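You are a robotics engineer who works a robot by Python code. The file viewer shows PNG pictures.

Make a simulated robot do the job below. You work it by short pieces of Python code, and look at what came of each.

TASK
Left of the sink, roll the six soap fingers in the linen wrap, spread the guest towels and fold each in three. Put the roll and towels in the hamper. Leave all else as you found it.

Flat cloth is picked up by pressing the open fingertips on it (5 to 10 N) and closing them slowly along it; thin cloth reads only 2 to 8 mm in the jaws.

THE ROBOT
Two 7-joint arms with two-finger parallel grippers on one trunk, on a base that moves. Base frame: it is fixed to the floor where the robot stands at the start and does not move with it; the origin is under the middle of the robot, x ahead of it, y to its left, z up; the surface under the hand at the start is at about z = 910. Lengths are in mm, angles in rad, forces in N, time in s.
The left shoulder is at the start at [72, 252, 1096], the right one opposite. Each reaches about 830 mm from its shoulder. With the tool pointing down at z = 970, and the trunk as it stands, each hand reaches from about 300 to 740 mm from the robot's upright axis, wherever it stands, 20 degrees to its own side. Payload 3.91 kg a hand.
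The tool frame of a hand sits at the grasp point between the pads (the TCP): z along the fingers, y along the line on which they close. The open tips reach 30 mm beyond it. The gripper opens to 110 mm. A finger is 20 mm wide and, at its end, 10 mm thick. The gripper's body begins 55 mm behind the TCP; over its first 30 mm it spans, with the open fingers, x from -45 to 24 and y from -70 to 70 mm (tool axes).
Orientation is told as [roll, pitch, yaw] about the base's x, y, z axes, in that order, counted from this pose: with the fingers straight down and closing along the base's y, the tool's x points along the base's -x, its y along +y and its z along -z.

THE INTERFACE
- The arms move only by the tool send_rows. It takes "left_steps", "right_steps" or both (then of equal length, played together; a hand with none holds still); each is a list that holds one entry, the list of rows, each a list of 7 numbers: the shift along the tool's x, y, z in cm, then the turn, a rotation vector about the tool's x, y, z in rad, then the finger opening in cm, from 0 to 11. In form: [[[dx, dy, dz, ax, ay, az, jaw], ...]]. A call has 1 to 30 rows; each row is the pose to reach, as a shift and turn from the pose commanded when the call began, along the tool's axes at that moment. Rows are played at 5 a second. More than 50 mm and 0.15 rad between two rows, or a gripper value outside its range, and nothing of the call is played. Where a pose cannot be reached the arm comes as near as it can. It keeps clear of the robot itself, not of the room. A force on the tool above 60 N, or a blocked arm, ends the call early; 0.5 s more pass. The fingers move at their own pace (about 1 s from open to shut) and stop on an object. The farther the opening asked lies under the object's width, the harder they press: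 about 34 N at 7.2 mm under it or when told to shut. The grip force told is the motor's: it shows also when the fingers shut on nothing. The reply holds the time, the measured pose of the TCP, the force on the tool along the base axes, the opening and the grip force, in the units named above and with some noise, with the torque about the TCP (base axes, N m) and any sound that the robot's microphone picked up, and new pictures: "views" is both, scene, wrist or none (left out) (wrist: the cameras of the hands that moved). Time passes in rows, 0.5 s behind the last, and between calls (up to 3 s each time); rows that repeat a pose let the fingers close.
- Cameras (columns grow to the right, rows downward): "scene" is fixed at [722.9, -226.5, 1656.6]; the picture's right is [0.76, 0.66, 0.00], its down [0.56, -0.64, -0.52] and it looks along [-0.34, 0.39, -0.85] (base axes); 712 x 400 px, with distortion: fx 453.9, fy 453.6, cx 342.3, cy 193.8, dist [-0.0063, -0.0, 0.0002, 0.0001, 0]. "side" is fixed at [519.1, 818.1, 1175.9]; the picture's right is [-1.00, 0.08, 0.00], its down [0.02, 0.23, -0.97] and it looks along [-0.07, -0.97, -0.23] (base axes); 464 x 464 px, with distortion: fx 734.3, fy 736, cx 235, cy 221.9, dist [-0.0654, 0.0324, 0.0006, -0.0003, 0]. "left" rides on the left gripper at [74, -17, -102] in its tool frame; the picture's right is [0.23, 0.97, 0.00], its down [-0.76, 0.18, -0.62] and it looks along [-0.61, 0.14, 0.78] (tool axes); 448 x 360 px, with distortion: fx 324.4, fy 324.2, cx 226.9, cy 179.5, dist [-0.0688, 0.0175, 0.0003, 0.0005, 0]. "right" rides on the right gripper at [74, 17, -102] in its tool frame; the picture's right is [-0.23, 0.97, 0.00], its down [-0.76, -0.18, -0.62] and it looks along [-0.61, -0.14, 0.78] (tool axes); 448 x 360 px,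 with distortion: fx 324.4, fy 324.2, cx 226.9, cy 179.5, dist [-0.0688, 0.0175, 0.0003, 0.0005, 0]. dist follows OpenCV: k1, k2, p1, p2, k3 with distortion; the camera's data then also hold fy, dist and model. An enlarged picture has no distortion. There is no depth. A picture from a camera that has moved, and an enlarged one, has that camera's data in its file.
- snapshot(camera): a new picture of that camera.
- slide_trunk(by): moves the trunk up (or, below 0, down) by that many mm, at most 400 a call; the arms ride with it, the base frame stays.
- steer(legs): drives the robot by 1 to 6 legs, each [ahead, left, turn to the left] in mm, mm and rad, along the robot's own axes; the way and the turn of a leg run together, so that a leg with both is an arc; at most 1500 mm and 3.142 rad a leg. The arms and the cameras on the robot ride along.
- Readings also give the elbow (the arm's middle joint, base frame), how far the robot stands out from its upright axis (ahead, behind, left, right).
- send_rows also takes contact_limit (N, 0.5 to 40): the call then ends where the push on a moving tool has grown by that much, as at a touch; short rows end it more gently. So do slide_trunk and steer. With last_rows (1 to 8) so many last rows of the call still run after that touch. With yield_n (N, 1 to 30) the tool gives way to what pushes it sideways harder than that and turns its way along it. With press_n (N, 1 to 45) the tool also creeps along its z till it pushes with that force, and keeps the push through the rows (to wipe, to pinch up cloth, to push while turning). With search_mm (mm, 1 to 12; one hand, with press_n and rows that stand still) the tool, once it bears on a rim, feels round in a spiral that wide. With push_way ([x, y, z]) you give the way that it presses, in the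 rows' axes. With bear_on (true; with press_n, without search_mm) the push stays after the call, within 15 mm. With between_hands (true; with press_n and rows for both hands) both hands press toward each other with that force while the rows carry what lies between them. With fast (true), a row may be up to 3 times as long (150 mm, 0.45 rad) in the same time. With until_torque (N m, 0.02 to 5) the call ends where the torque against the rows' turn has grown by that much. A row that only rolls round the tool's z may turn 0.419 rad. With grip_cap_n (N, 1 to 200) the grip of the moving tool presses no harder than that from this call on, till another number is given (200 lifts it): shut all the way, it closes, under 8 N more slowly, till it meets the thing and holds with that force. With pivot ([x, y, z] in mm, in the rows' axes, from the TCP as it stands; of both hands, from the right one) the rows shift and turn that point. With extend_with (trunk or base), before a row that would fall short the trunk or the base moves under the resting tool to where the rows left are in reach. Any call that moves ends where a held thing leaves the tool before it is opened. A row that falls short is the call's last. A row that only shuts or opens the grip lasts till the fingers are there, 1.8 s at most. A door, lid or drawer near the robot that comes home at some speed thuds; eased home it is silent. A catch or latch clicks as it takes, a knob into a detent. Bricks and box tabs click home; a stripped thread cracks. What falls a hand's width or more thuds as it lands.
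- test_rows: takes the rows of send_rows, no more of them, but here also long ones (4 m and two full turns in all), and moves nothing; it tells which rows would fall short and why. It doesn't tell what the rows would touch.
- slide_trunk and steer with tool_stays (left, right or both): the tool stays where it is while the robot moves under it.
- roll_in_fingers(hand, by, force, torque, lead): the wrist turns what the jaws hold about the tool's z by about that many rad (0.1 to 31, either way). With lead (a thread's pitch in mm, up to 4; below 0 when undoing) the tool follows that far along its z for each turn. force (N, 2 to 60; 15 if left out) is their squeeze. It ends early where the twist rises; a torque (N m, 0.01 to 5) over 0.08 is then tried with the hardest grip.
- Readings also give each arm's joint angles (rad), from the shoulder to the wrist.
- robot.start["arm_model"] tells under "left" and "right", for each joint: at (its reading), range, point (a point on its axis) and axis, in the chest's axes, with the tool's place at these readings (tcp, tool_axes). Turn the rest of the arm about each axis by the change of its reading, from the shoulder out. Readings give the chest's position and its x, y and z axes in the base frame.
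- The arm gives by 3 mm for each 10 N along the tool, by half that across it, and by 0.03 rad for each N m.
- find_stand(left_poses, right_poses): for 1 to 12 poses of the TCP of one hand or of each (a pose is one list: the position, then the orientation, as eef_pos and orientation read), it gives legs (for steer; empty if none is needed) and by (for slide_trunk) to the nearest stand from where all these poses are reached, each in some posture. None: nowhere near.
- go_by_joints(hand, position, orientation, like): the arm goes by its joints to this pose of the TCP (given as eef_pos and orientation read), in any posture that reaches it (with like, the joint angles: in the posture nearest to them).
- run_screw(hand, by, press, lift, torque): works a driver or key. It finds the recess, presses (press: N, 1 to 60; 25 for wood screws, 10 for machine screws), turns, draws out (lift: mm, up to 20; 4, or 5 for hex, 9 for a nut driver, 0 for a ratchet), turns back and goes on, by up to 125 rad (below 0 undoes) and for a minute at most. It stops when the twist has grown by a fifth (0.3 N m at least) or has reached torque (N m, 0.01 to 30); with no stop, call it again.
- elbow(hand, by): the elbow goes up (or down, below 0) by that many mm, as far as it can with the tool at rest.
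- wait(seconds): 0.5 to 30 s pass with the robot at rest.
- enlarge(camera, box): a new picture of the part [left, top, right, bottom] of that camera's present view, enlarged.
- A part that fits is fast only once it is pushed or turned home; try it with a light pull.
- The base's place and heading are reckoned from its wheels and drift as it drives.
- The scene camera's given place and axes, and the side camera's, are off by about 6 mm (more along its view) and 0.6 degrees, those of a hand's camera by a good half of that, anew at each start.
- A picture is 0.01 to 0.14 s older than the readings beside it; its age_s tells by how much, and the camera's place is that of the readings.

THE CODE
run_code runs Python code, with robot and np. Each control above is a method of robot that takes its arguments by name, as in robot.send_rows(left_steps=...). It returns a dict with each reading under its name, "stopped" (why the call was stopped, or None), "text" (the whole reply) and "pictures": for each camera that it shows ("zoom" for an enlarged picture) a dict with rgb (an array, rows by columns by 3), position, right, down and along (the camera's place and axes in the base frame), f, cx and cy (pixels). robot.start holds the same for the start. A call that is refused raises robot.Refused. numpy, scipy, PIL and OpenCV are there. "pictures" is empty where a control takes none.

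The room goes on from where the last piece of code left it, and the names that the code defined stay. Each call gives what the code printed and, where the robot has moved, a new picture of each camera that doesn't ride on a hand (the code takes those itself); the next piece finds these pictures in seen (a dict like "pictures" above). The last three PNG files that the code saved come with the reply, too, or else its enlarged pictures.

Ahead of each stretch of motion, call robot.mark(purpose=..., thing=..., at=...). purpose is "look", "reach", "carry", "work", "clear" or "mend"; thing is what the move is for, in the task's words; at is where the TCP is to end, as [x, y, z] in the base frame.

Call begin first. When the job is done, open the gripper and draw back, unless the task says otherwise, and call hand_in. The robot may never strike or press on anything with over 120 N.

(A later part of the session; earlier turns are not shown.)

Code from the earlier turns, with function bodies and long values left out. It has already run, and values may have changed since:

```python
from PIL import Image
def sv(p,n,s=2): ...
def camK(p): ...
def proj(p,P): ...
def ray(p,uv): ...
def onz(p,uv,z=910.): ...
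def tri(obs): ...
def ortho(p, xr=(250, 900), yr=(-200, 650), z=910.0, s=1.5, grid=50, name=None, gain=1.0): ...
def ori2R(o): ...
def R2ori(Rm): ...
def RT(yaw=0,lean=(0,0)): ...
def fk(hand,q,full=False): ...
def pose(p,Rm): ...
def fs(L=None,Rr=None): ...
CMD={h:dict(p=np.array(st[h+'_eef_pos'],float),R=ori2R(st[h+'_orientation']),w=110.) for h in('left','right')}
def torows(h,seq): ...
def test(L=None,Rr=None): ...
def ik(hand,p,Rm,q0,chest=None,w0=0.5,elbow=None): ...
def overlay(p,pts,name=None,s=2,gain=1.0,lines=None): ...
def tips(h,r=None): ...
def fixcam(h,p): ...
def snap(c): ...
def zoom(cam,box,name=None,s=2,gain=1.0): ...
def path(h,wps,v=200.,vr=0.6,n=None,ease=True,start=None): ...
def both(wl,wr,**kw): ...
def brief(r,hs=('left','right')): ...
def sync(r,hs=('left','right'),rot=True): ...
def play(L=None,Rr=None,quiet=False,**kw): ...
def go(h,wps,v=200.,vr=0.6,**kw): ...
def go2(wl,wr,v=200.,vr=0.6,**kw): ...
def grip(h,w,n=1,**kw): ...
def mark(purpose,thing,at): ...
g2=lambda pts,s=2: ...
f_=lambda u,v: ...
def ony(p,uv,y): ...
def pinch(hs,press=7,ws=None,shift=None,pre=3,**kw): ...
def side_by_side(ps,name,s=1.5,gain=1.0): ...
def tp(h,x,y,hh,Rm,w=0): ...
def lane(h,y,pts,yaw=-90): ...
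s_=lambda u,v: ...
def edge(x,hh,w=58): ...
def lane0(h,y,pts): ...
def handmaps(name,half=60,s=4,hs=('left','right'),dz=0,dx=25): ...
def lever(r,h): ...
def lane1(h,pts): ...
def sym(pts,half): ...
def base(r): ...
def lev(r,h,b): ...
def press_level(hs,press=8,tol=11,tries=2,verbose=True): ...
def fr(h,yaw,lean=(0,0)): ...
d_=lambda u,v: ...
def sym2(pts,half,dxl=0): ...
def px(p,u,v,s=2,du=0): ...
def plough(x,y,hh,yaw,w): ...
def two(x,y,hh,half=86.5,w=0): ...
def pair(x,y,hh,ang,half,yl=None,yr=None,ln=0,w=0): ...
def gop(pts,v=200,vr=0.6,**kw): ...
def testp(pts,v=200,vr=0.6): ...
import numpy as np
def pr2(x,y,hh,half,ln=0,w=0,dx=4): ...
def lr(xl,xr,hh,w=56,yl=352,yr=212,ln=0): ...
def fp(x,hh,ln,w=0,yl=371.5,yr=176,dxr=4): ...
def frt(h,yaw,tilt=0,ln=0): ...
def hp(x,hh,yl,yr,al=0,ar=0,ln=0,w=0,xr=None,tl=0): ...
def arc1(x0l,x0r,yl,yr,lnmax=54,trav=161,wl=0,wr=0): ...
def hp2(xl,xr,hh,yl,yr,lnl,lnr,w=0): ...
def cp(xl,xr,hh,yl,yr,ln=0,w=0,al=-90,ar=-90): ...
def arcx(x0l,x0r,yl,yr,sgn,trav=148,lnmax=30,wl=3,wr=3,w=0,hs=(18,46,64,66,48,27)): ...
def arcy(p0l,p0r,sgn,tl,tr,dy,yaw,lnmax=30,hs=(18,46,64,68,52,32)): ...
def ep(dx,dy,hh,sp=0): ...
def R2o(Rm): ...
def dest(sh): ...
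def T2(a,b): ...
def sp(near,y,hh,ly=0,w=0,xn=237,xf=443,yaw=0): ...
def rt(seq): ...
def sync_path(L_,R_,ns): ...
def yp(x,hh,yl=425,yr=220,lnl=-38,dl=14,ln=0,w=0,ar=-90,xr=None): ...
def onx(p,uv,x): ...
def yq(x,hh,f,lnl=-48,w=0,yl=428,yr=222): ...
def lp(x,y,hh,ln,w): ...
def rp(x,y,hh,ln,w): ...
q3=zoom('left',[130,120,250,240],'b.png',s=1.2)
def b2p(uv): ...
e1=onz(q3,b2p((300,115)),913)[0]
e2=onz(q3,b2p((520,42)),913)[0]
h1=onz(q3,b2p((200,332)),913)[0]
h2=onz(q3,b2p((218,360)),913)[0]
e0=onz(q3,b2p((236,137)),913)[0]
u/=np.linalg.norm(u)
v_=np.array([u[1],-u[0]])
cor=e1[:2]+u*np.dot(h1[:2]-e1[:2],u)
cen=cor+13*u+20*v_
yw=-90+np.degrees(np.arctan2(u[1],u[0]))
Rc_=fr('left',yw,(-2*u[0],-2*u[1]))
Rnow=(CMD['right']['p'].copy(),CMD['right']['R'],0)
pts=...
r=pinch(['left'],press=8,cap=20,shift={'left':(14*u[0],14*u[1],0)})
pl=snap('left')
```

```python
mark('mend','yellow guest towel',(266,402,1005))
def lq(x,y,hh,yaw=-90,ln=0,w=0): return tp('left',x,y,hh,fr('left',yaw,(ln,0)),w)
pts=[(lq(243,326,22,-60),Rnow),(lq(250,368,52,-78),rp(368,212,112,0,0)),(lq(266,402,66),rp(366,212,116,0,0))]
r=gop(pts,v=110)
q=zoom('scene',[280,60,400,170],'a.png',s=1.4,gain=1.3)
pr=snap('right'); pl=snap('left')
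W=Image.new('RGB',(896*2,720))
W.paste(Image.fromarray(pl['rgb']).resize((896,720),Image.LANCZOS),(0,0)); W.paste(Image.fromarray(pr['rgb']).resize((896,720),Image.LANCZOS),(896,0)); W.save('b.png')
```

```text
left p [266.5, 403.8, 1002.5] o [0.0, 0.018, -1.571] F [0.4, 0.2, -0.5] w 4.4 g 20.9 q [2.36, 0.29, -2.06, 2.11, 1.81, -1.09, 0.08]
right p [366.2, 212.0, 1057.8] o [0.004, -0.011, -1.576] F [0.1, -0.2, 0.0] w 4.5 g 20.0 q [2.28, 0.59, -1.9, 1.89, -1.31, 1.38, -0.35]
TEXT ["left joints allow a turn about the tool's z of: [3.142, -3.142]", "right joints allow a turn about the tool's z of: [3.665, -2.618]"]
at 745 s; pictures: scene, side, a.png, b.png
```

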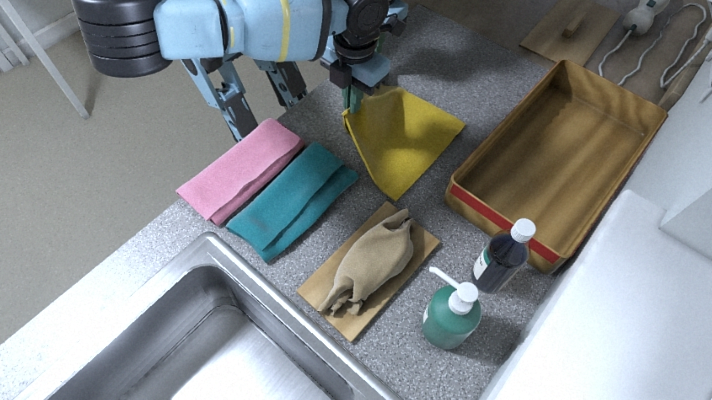

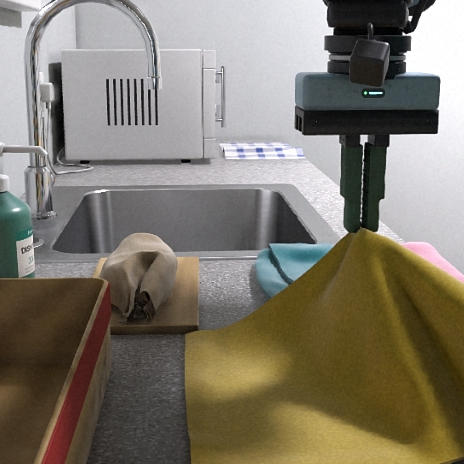

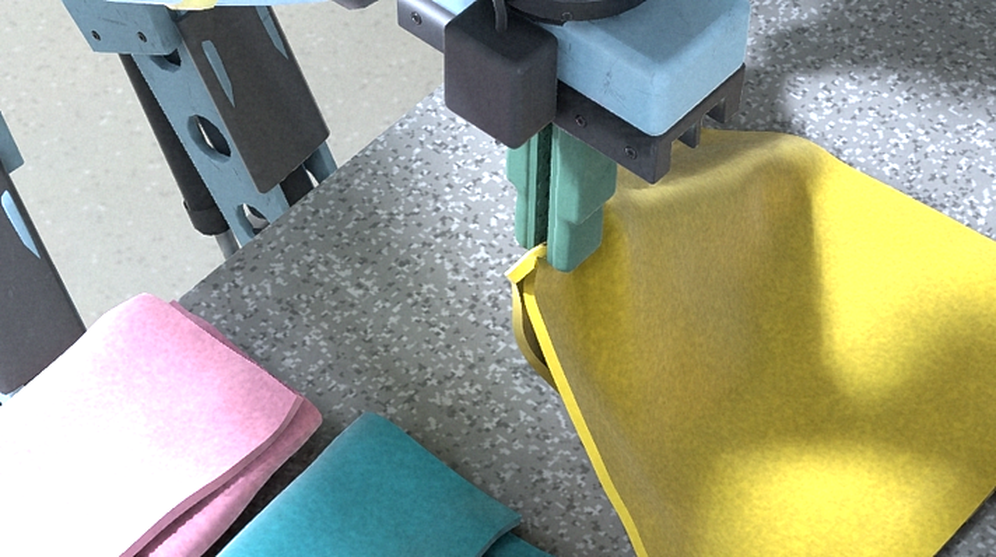

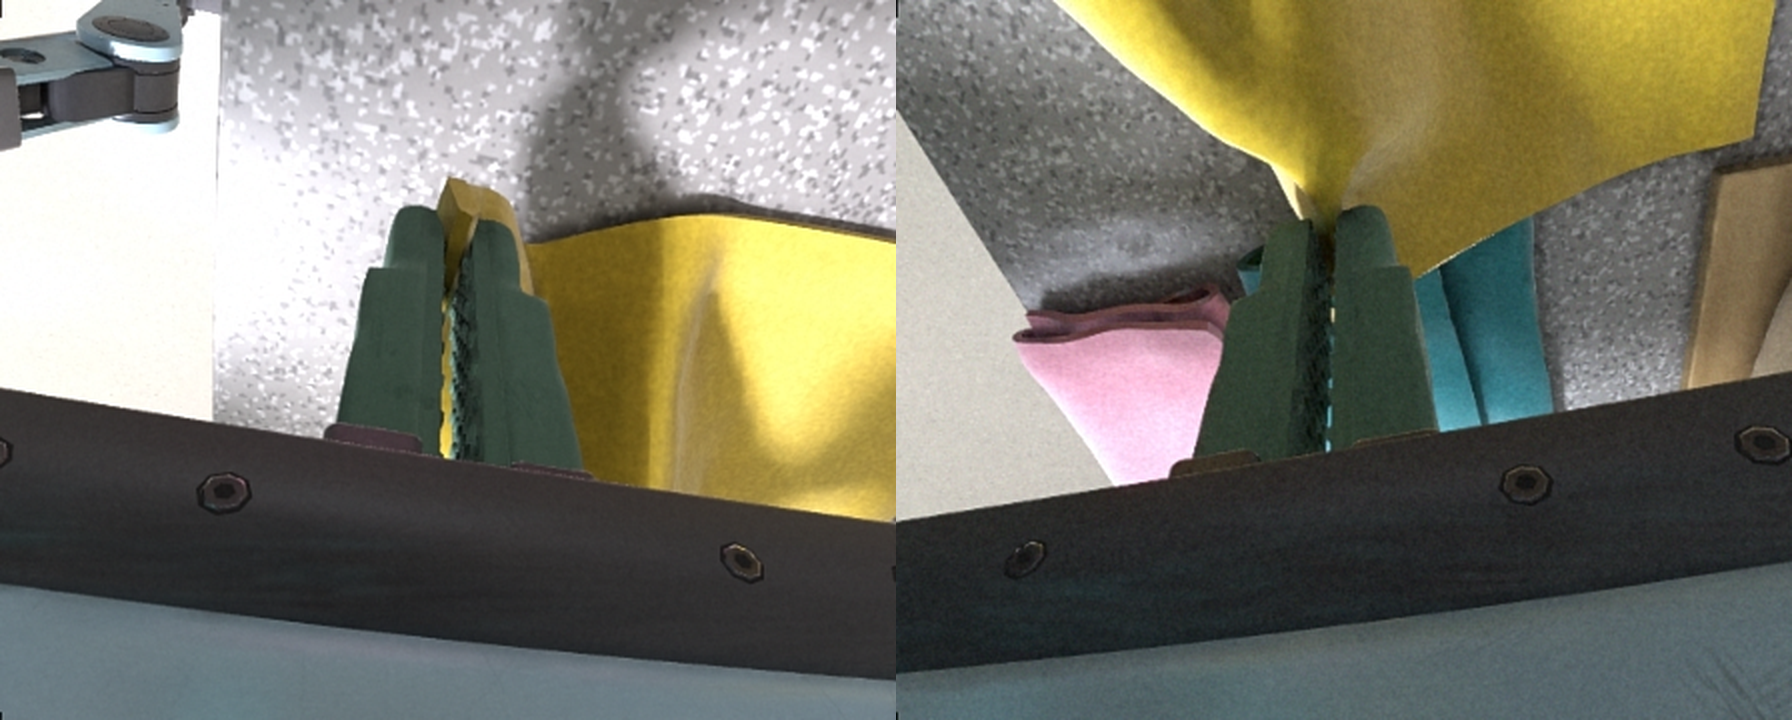

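```python
print(np.round(fr('right',-90,(40,0))[:,2],2))
pts=[(lq(268,398,76),rp(366,212,126,20,0)),(lq(270,396,80),rp(366,212,128,42,0))]
print(testp(pts,v=110))
```

```text
[-0.64 -0.01 -0.77]
(8, 'every row is in reach')
at 745 s; pictures: scene, side
```

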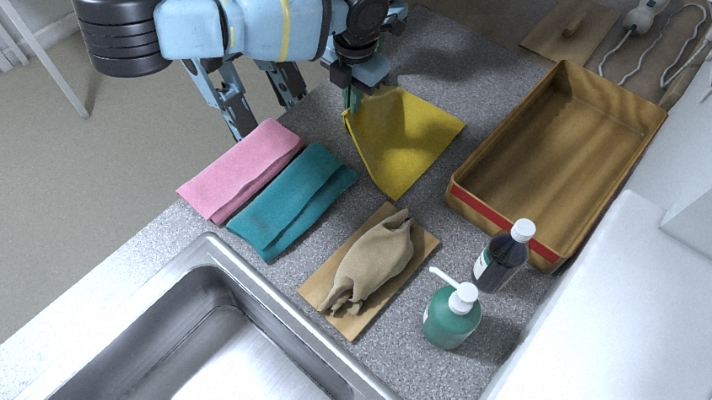

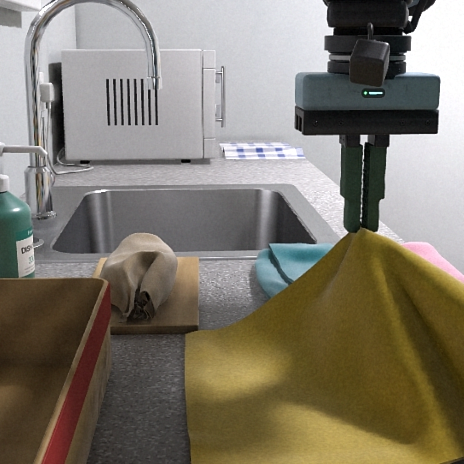

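```python
r=gop(pts,v=110)
q=zoom('scene',[290,60,410,170],'a.png',s=1.4,gain=1.3)
pr=snap('right'); pl=snap('left')
W=Image.new('RGB',(896*2,720))
W.paste(Image.fromarray(pl['rgb']).resize((896,720),Image.LANCZOS),(0,0)); W.paste(Image.fromarray(pr['rgb']).resize((896,720),Image.LANCZOS),(896,0)); W.save('b.png')
```

```text
left p [271.0, 397.3, 1015.9] o [-0.002, 0.018, -1.571] F [0.3, 0.0, -0.5] w 4.4 g 21.4 q [2.37, 0.28, -2.03, 2.08, 1.85, -1.11, 0.06]
right p [385.7, 211.7, 1061.9] o [-0.729, -0.012, -1.574] F [-0.4, -0.9, 0.3] w 4.3 g 19.2 q [2.07, 0.34, -1.88, 1.18, -0.8, 1.92, -0.72]
TEXT ["left joints allow a turn about the tool's z of: [3.142, -3.316]", "right joints allow a turn about the tool's z of: [4.014, -2.269]"]
at 747 s; pictures: scene, side, a.png, b.png
```

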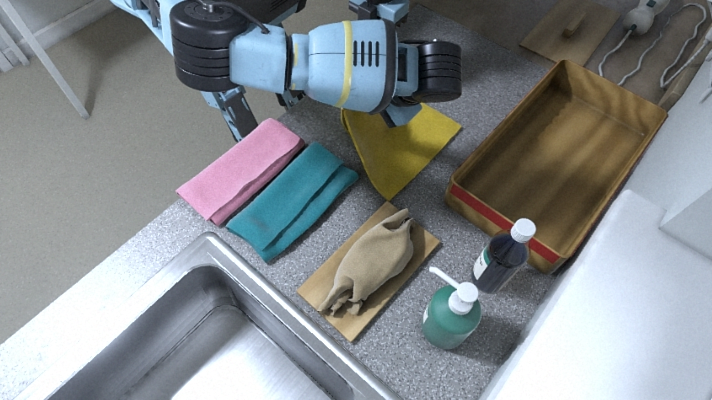

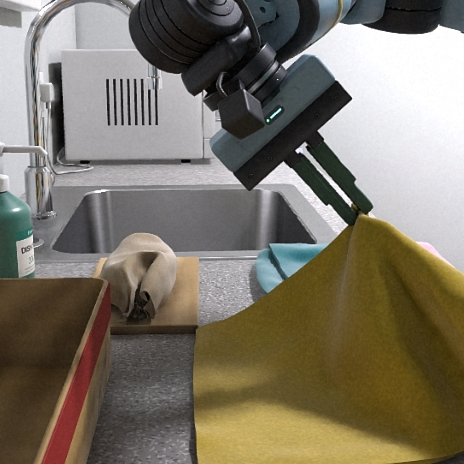

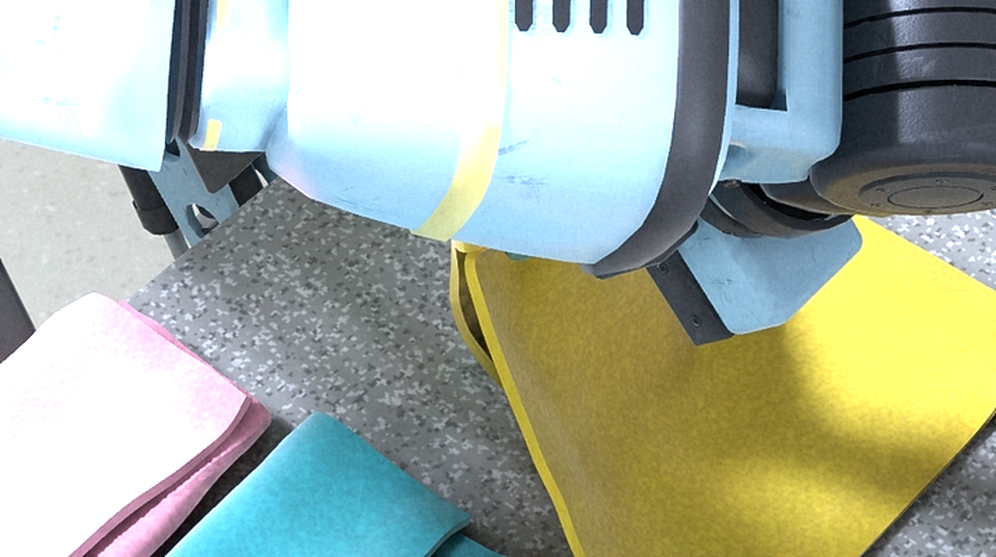

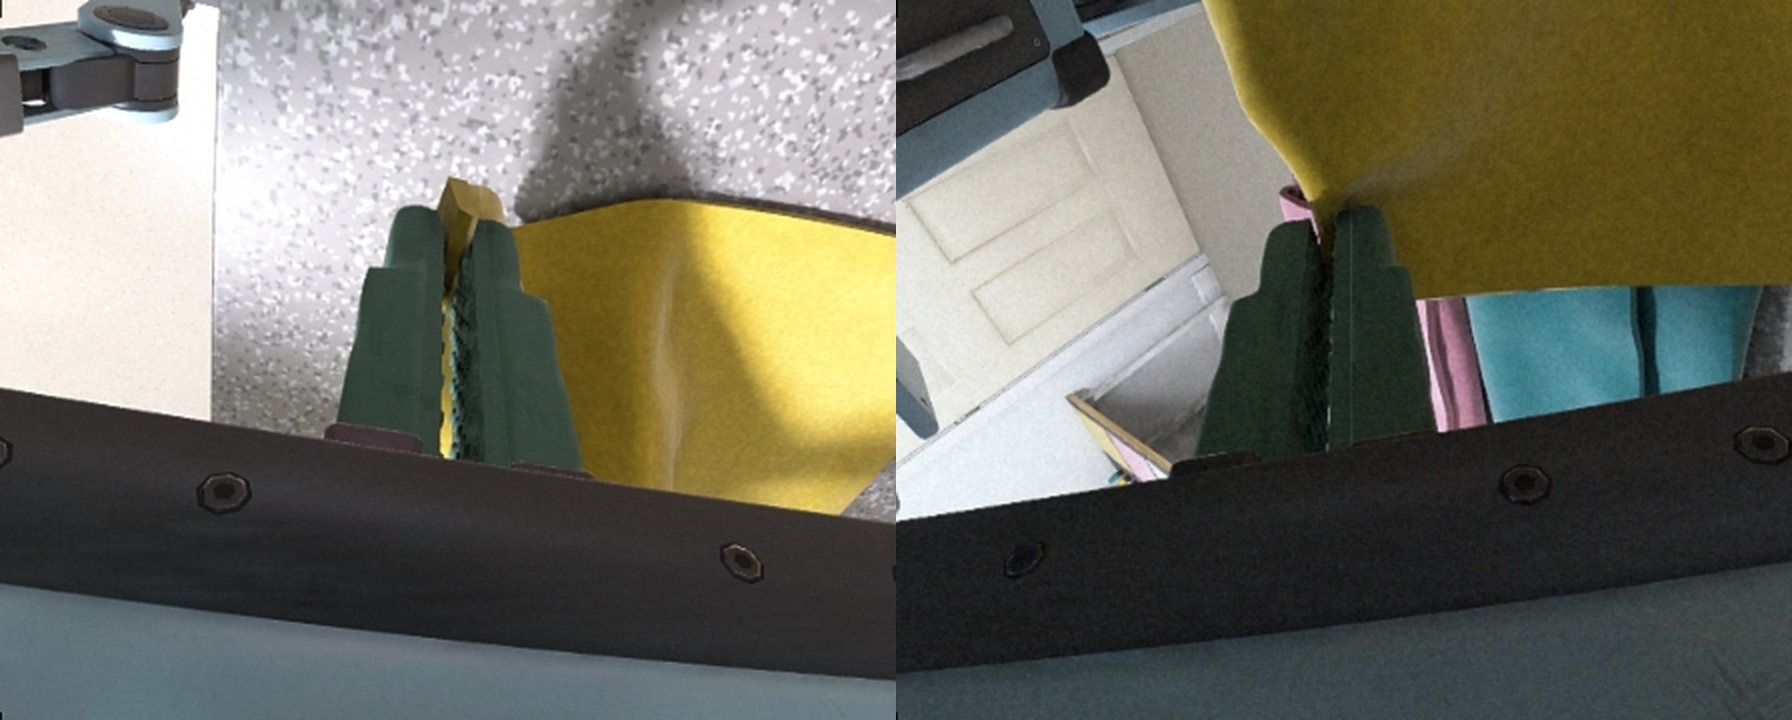

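```python
mark('mend','yellow guest towel',(447,286,1006))
pts=[(lq(270,397,74),rp(372,214,116,20,0)),(lq(270,398,64),rp(392,226,104,0,0)),(lq(272,400,55),rp(428,256,88,0,0)),(lq(276,404,45),rp(452,284,60,0,0))]
print(testp(pts,v=110))
r=gop(pts,v=100)
q=zoom('scene',[290,60,470,200],'a.png',s=1.4,gain=1.3)
pr=snap('right'); pl=snap('left')
W=Image.new('RGB',(896*2,720))
W.paste(Image.fromarray(pl['rgb']).resize((896,720),Image.LANCZOS),(0,0)); W.paste(Image.fromarray(pr['rgb']).resize((896,720),Image.LANCZOS),(896,0)); W.save('b.png')
```

```text
(12, 'every row is in reach')
left p [276.9, 405.6, 981.5] o [0.0, 0.016, -1.571] F [0.2, -0.2, -0.7] w 4.4 g 20.9 q [2.33, 0.28, -2.09, 2.08, 1.77, -1.06, 0.07]
right p [451.8, 283.5, 1001.9] o [0.005, -0.012, -1.578] F [-0.2, -0.4, 0.2] w 4.1 g 18.3 q [2.12, 0.28, -1.92, 1.42, -1.33, 1.33, -0.49]
TEXT ["left joints allow a turn about the tool's z of: [2.967, -3.316]", "right joints allow a turn about the tool's z of: [3.665, -2.443]"]
at 750 s; pictures: scene, side, a.png, b.png
```

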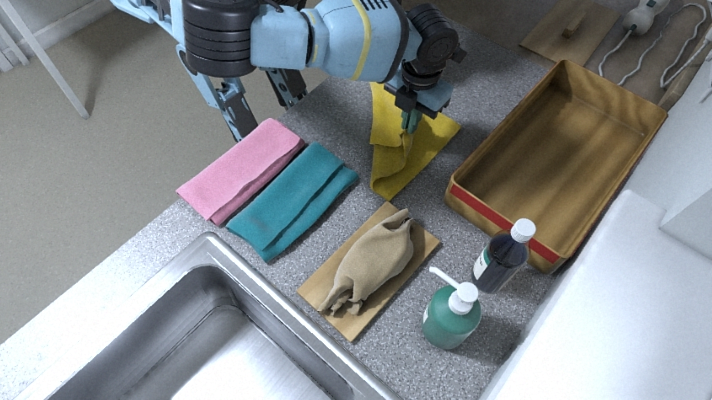

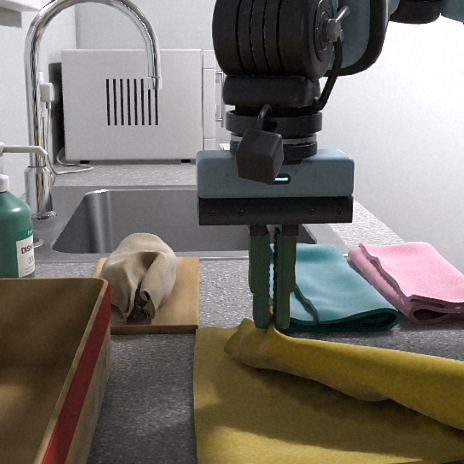

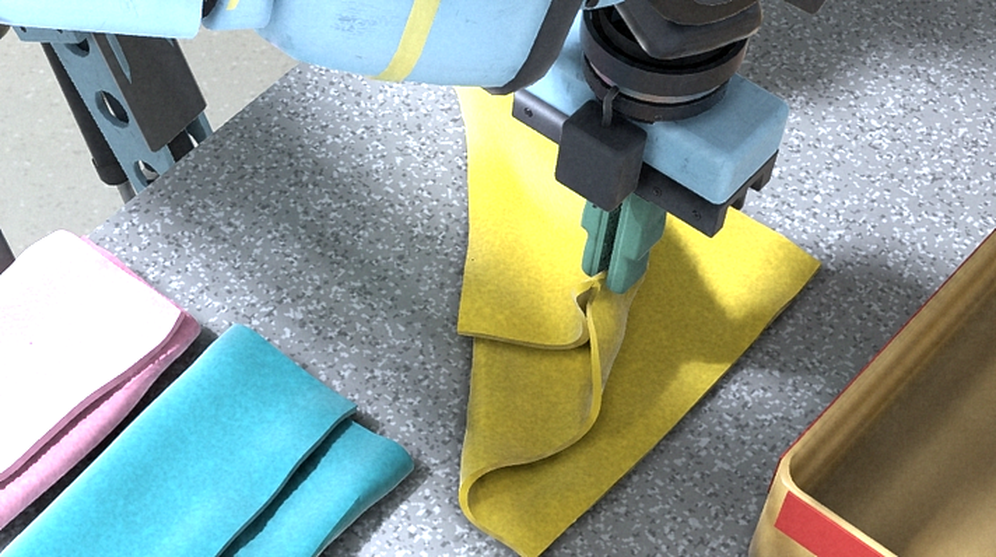

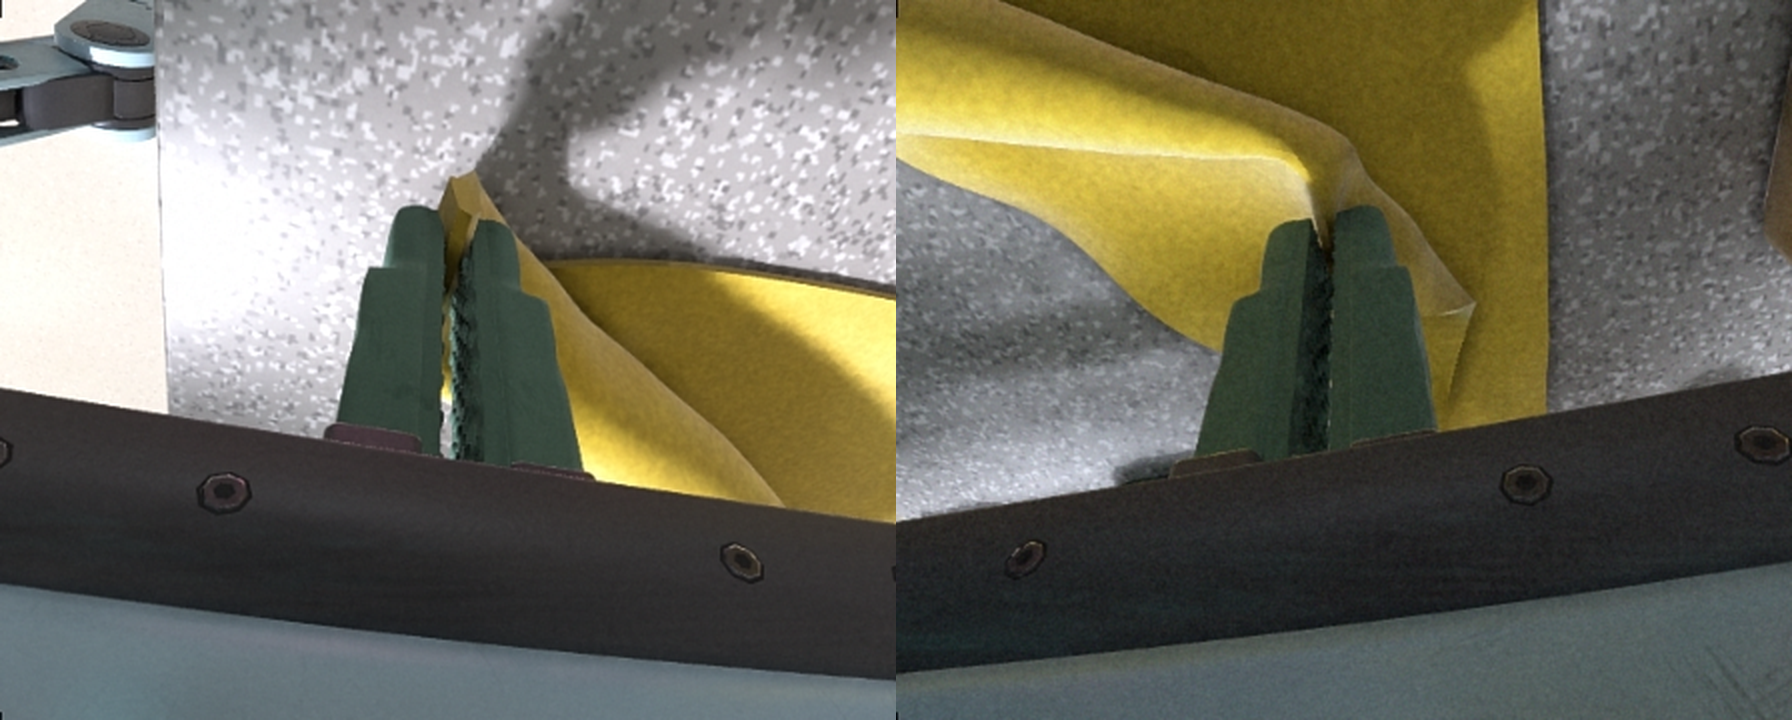

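```python
pts=[(lq(272,404,32),rp(446,278,34,0,0)),(lq(256,406,22),rp(418,252,26,0,0)),(lq(246,408,18),rp(388,232,20,0,0))]
r=gop(pts,v=80)
q=zoom('scene',[290,60,470,200],'a.png',s=1.4,gain=1.3)
pr=snap('right'); pl=snap('left')
W=Image.new('RGB',(896*2,720))
W.paste(Image.fromarray(pl['rgb']).resize((896,720),Image.LANCZOS),(0,0)); W.paste(Image.fromarray(pr['rgb']).resize((896,720),Image.LANCZOS),(896,0)); W.save('b.png')
```

```text
left p [246.5, 409.4, 954.3] o [0.0, 0.016, -1.571] F [1.0, -0.2, -0.2] w 4.4 g 21.0 q [2.29, 0.26, -2.13, 2.17, 1.66, -1.01, 0.21]
right p [387.7, 231.7, 963.1] o [0.005, -0.012, -1.578] F [0.6, 0.8, 3.4] w 4.1 g 19.3 q [2.13, 0.48, -2.0, 1.78, -1.45, 1.22, -0.33]
TEXT ["left joints allow a turn about the tool's z of: [3.142, -3.142]", "right joints allow a turn about the tool's z of: [3.491, -2.618]"]
at 752 s; pictures: scene, side, a.png, b.png
```

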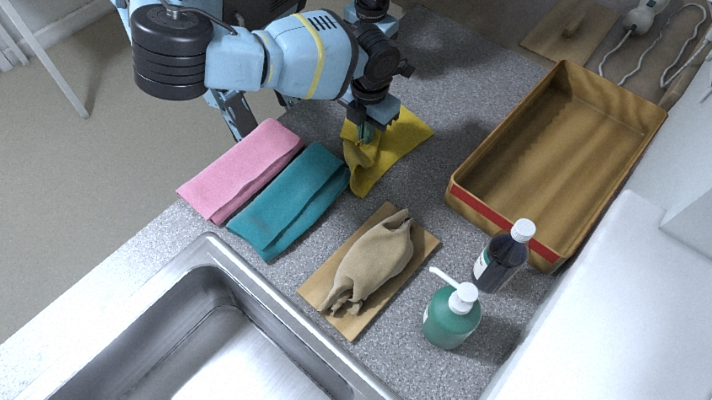

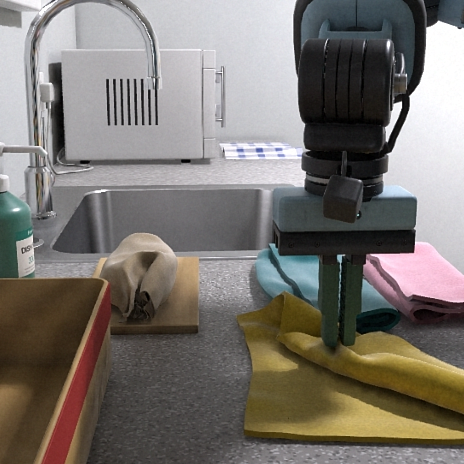

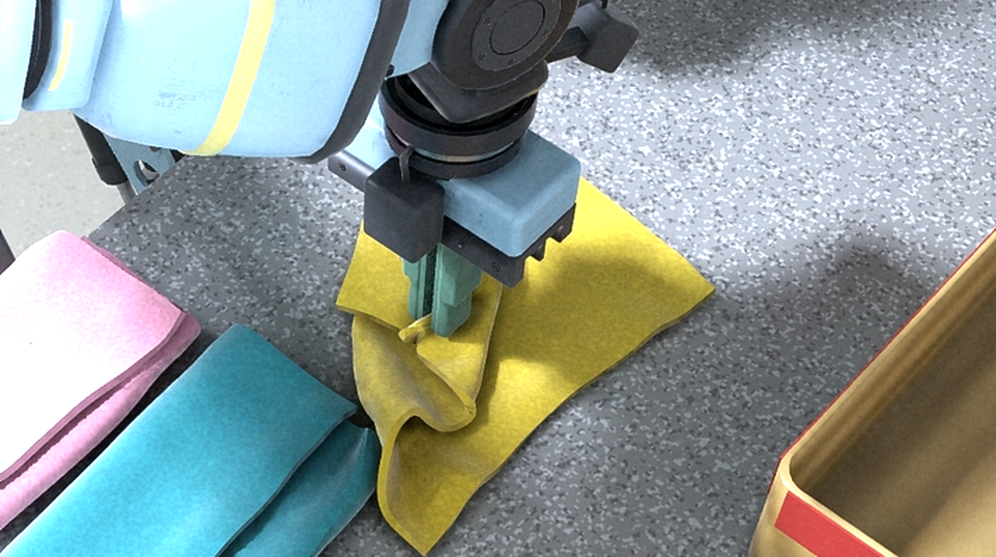

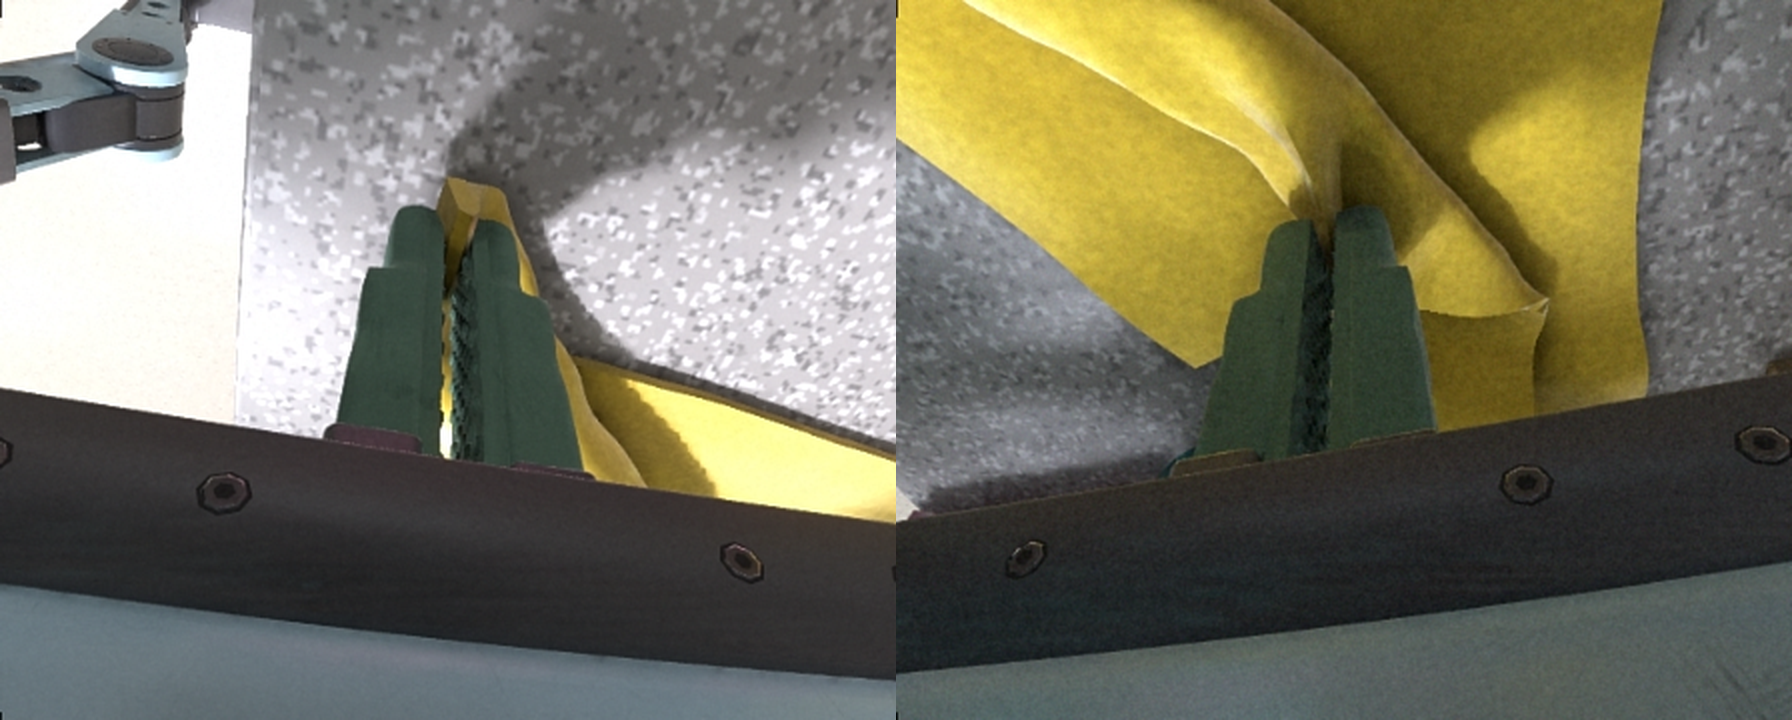

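```python
for uv,z in [((715,292),914),((425,553),914),((580,178),914),((660,328),916),((337,305),928)]:
    print(uv,onz(q,np.array(uv)/1.4,z))
q2=zoom('scene',[270,30,500,210],None)
i2=ortho(q2,xr=(170,600),yr=(100,480),z=914,s=2.4,grid=50,gain=1.2,name='a.png')
z=zoom('side',[220,270,464,464],'b.png',s=1.2)
```

```text
(715, 292) [[474.38 353.97 914.  ]]
(425, 553) [[461.16 131.16 914.  ]]
(580, 178) [[372.51 371.23 914.  ]]
(660, 328) [[467.22 314.16 916.  ]]
(337, 305) [[337.38 208.84 928.  ]]
at 752 s; pictures: a.png, b.png
```

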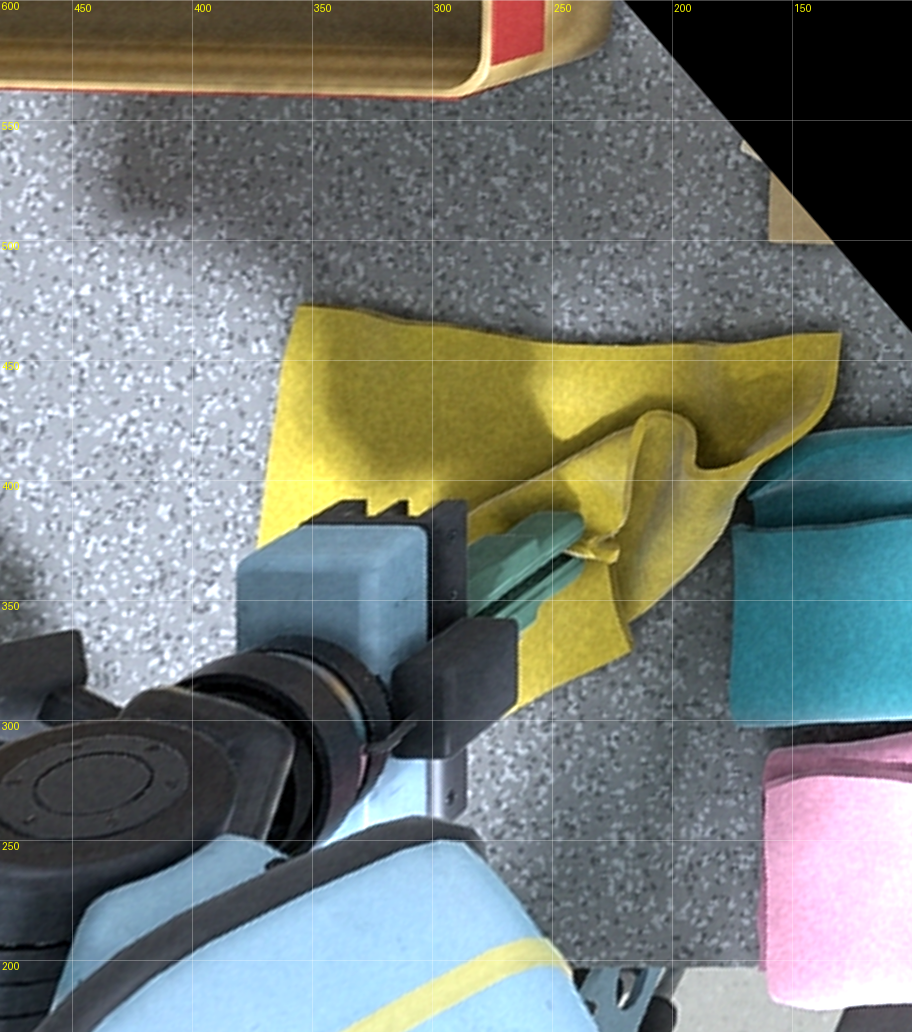

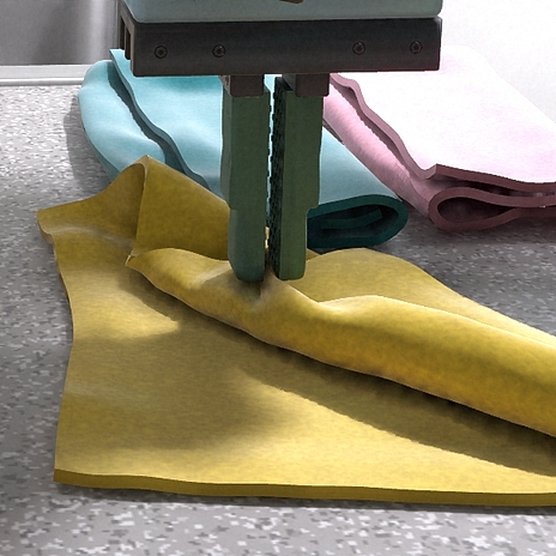

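```python
a_=np.radians(-9.5); uf=np.array([np.cos(a_),np.sin(a_)]); vf=np.array([uf[1],-uf[0]])
corF=np.array([474,347.]); cenF=corF-13*uf+21*vf; print(cenF)
RF=fr('left',-99.5,(2*uf[0],2*uf[1]))
pts=[(lq(244,409,11,w=0),rp(387,233,30,0,0)),(lq(241,410,14,w=28),rp(380,235,42,-3,0)),(lq(246,416,52,w=34),rp(355,239,44,-8,0)),
     (lq(400,395,64,-96,0,34),rp(338,240,44,-12,0)),(tp('left',cenF[0]-2,cenF[1]+6,40,RF,34),rp(338,240,44,-12,0))]
print(testp(pts+[(tp('left',cenF[0],cenF[1],8,RF,34),rp(338,240,44,-12,0))],v=150))
```

```text
[457.71 328.43]
(13, 'every row is in reach')
at 752 s; pictures: scene, side
```

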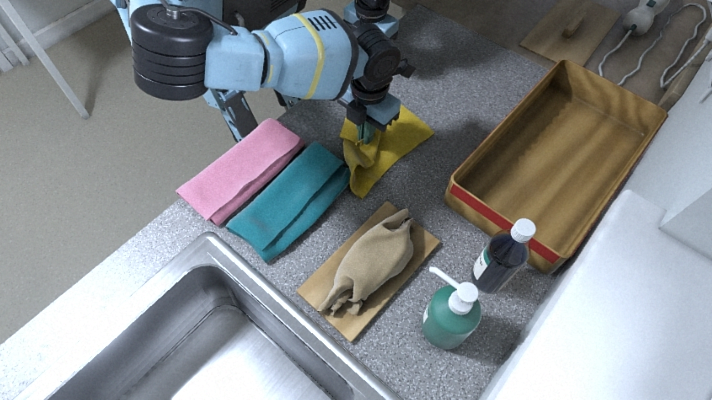

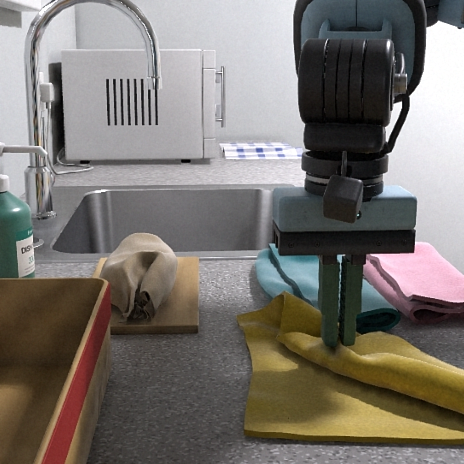

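```python
mark('mend','yellow guest towel',(cenF[0],cenF[1],980))
r=gop(pts,v=130)
handmaps('a.png',half=60,s=5,hs=('left',),dz=3,dx=0)
q=zoom('scene',[290,60,470,200],'b.png',s=1.4,gain=1.3)
pr=snap('right'); Image.fromarray(pr['rgb']).resize((896,720),Image.LANCZOS).save('c.png')
```

```text
left p [457.0, 336.2, 975.6] o [-0.042, 0.021, -1.733] F [0.5, 0.1, -0.3] w 35.0 g 0.0 q [2.08, -0.02, -2.01, 1.12, 1.96, -1.31, -0.7]
right p [332.2, 239.6, 985.0] o [0.206, -0.009, -1.572] F [0.2, -0.4, 0.0] w 4.1 g 18.8 q [2.23, 0.52, -2.03, 2.13, -1.7, 1.18, 0.03]
TEXT ["left joints allow a turn about the tool's z of: [2.269, -3.84]", "right joints allow a turn about the tool's z of: [2.967, -2.967]"]
at 755 s; pictures: scene, side, a.png, b.png, c.png
```

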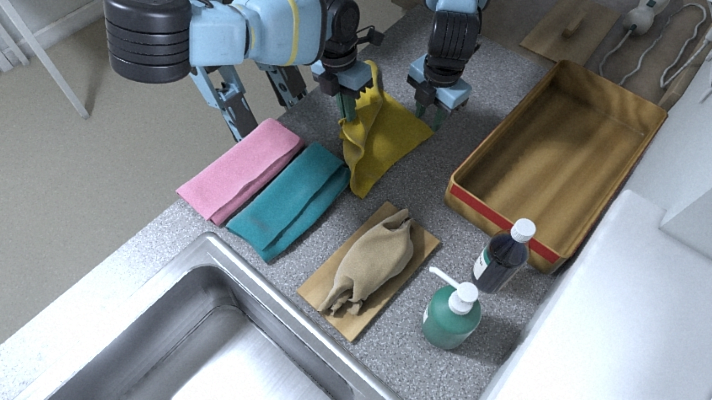

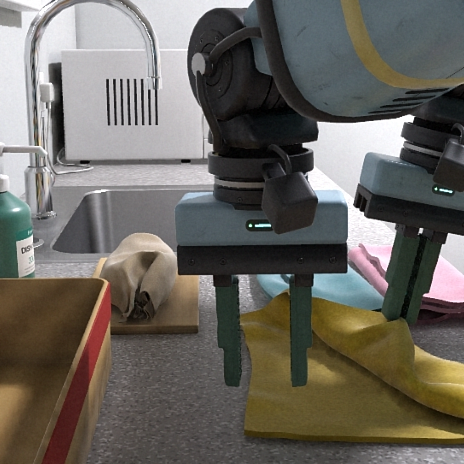

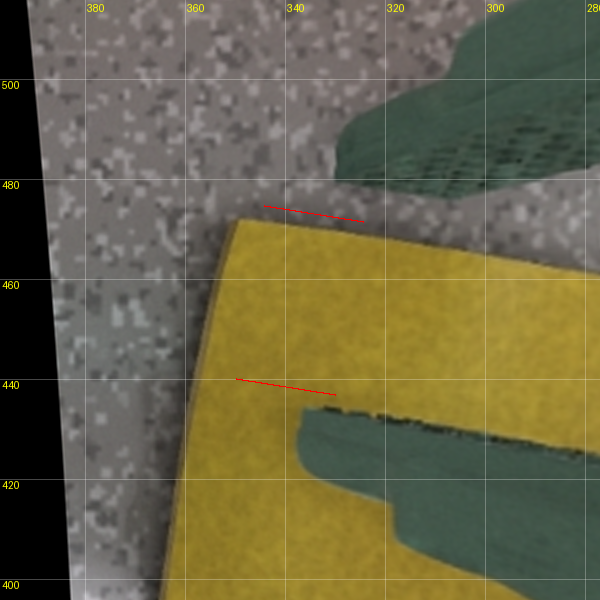

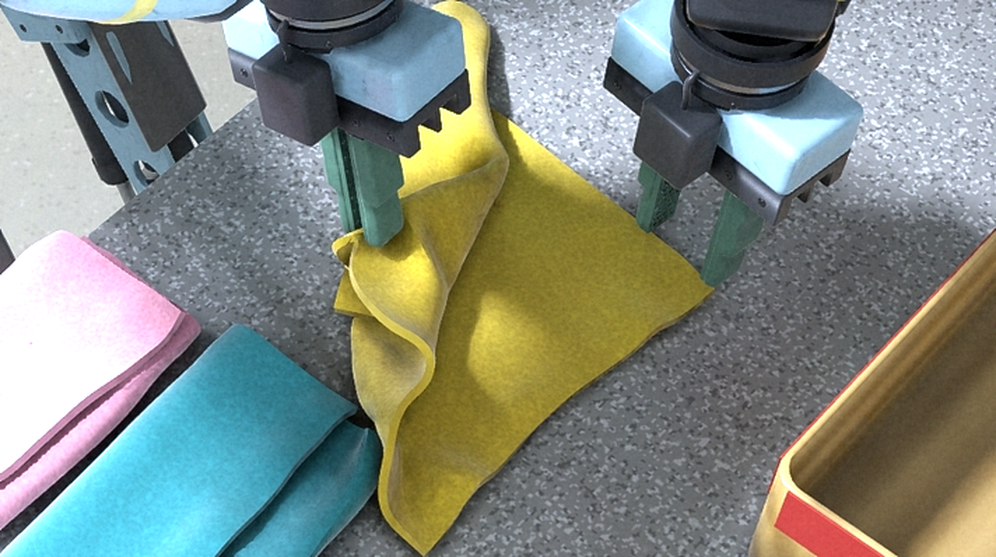

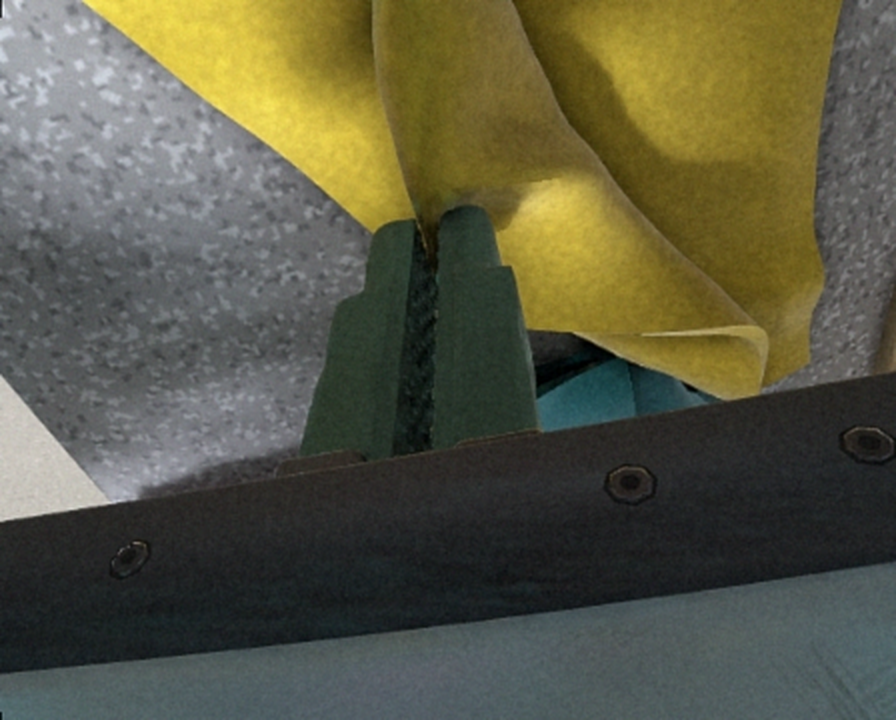

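```python
r=go('left',[tp('left',456,328.5,10,RF,34)],v=100)
r=pinch(['left'],press=8,cap=20,shift={'left':(-14*uf[0],-14*uf[1],0)})
sync(r,('left',),rot=False)
pl=snap('left'); Image.fromarray(pl['rgb']).resize((896,720),Image.LANCZOS).save('b.png')
```

```text
left p [457.5, 327.7, 950.3] o [-0.04, 0.021, -1.731] F [0.2, 0.2, -0.5] w 35.0 g 0.0 q [2.03, -0.05, -2.02, 1.07, 1.93, -1.28, -0.7]
TEXT ["left joints allow a turn about the tool's z of: [2.269, -3.84]"]
left p [443.6, 329.7, 941.7] o [-0.037, 0.019, -1.735] F [1.9, -0.1, 8.1] w 4.7 g 21.1 q [2.03, -0.02, -2.02, 1.16, 1.9, -1.25, -0.65]
TEXT ["left joints allow a turn about the tool's z of: [2.269, -3.84]"]
at 759 s; pictures: scene, side, b.png
```

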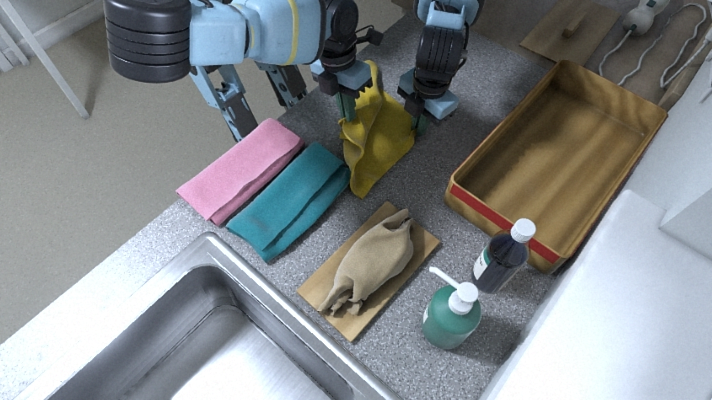

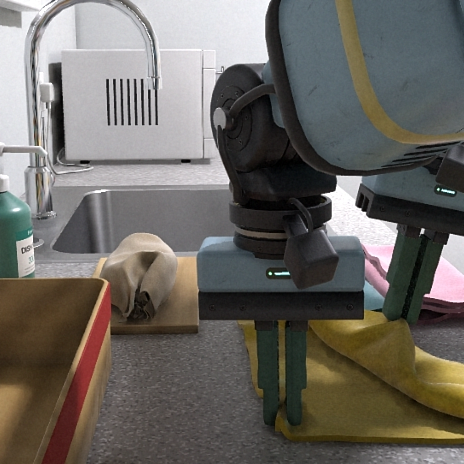

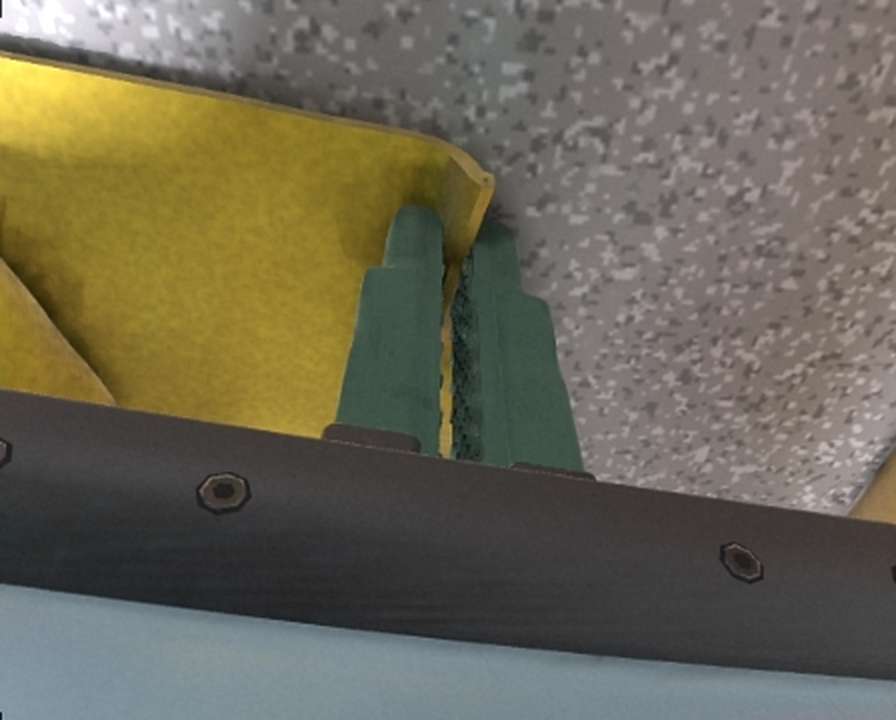

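```python
mark('work','yellow guest towel',(525,500,955))
pts=[(lq(446,336,14,-98),rp(342,241,46,-11,0)),(lq(484,412,16,-88),rp(388,264,46,-2,0))]
r=gop(pts,v=80)
q=zoom('scene',[290,40,490,200],'b.png',s=1.4,gain=1.3)
pr=snap('right'); Image.fromarray(pr['rgb']).resize((896,720),Image.LANCZOS).save('c.png')
```

```text
left p [482.9, 411.4, 952.7] o [0.005, 0.019, -1.536] F [0.0, -0.1, -0.7] w 4.6 g 21.3 q [2.07, 0.16, -2.05, 1.21, 1.88, -1.23, -0.57]
right p [387.0, 262.7, 988.2] o [0.042, -0.009, -1.573] F [0.0, -0.2, 0.3] w 4.1 g 19.1 q [2.17, 0.41, -1.97, 1.78, -1.43, 1.24, -0.28]
TEXT ["left joints allow a turn about the tool's z of: [2.443, -3.665]", "right joints allow a turn about the tool's z of: [3.316, -2.618]"]
at 761 s; pictures: scene, side, b.png, c.png
```

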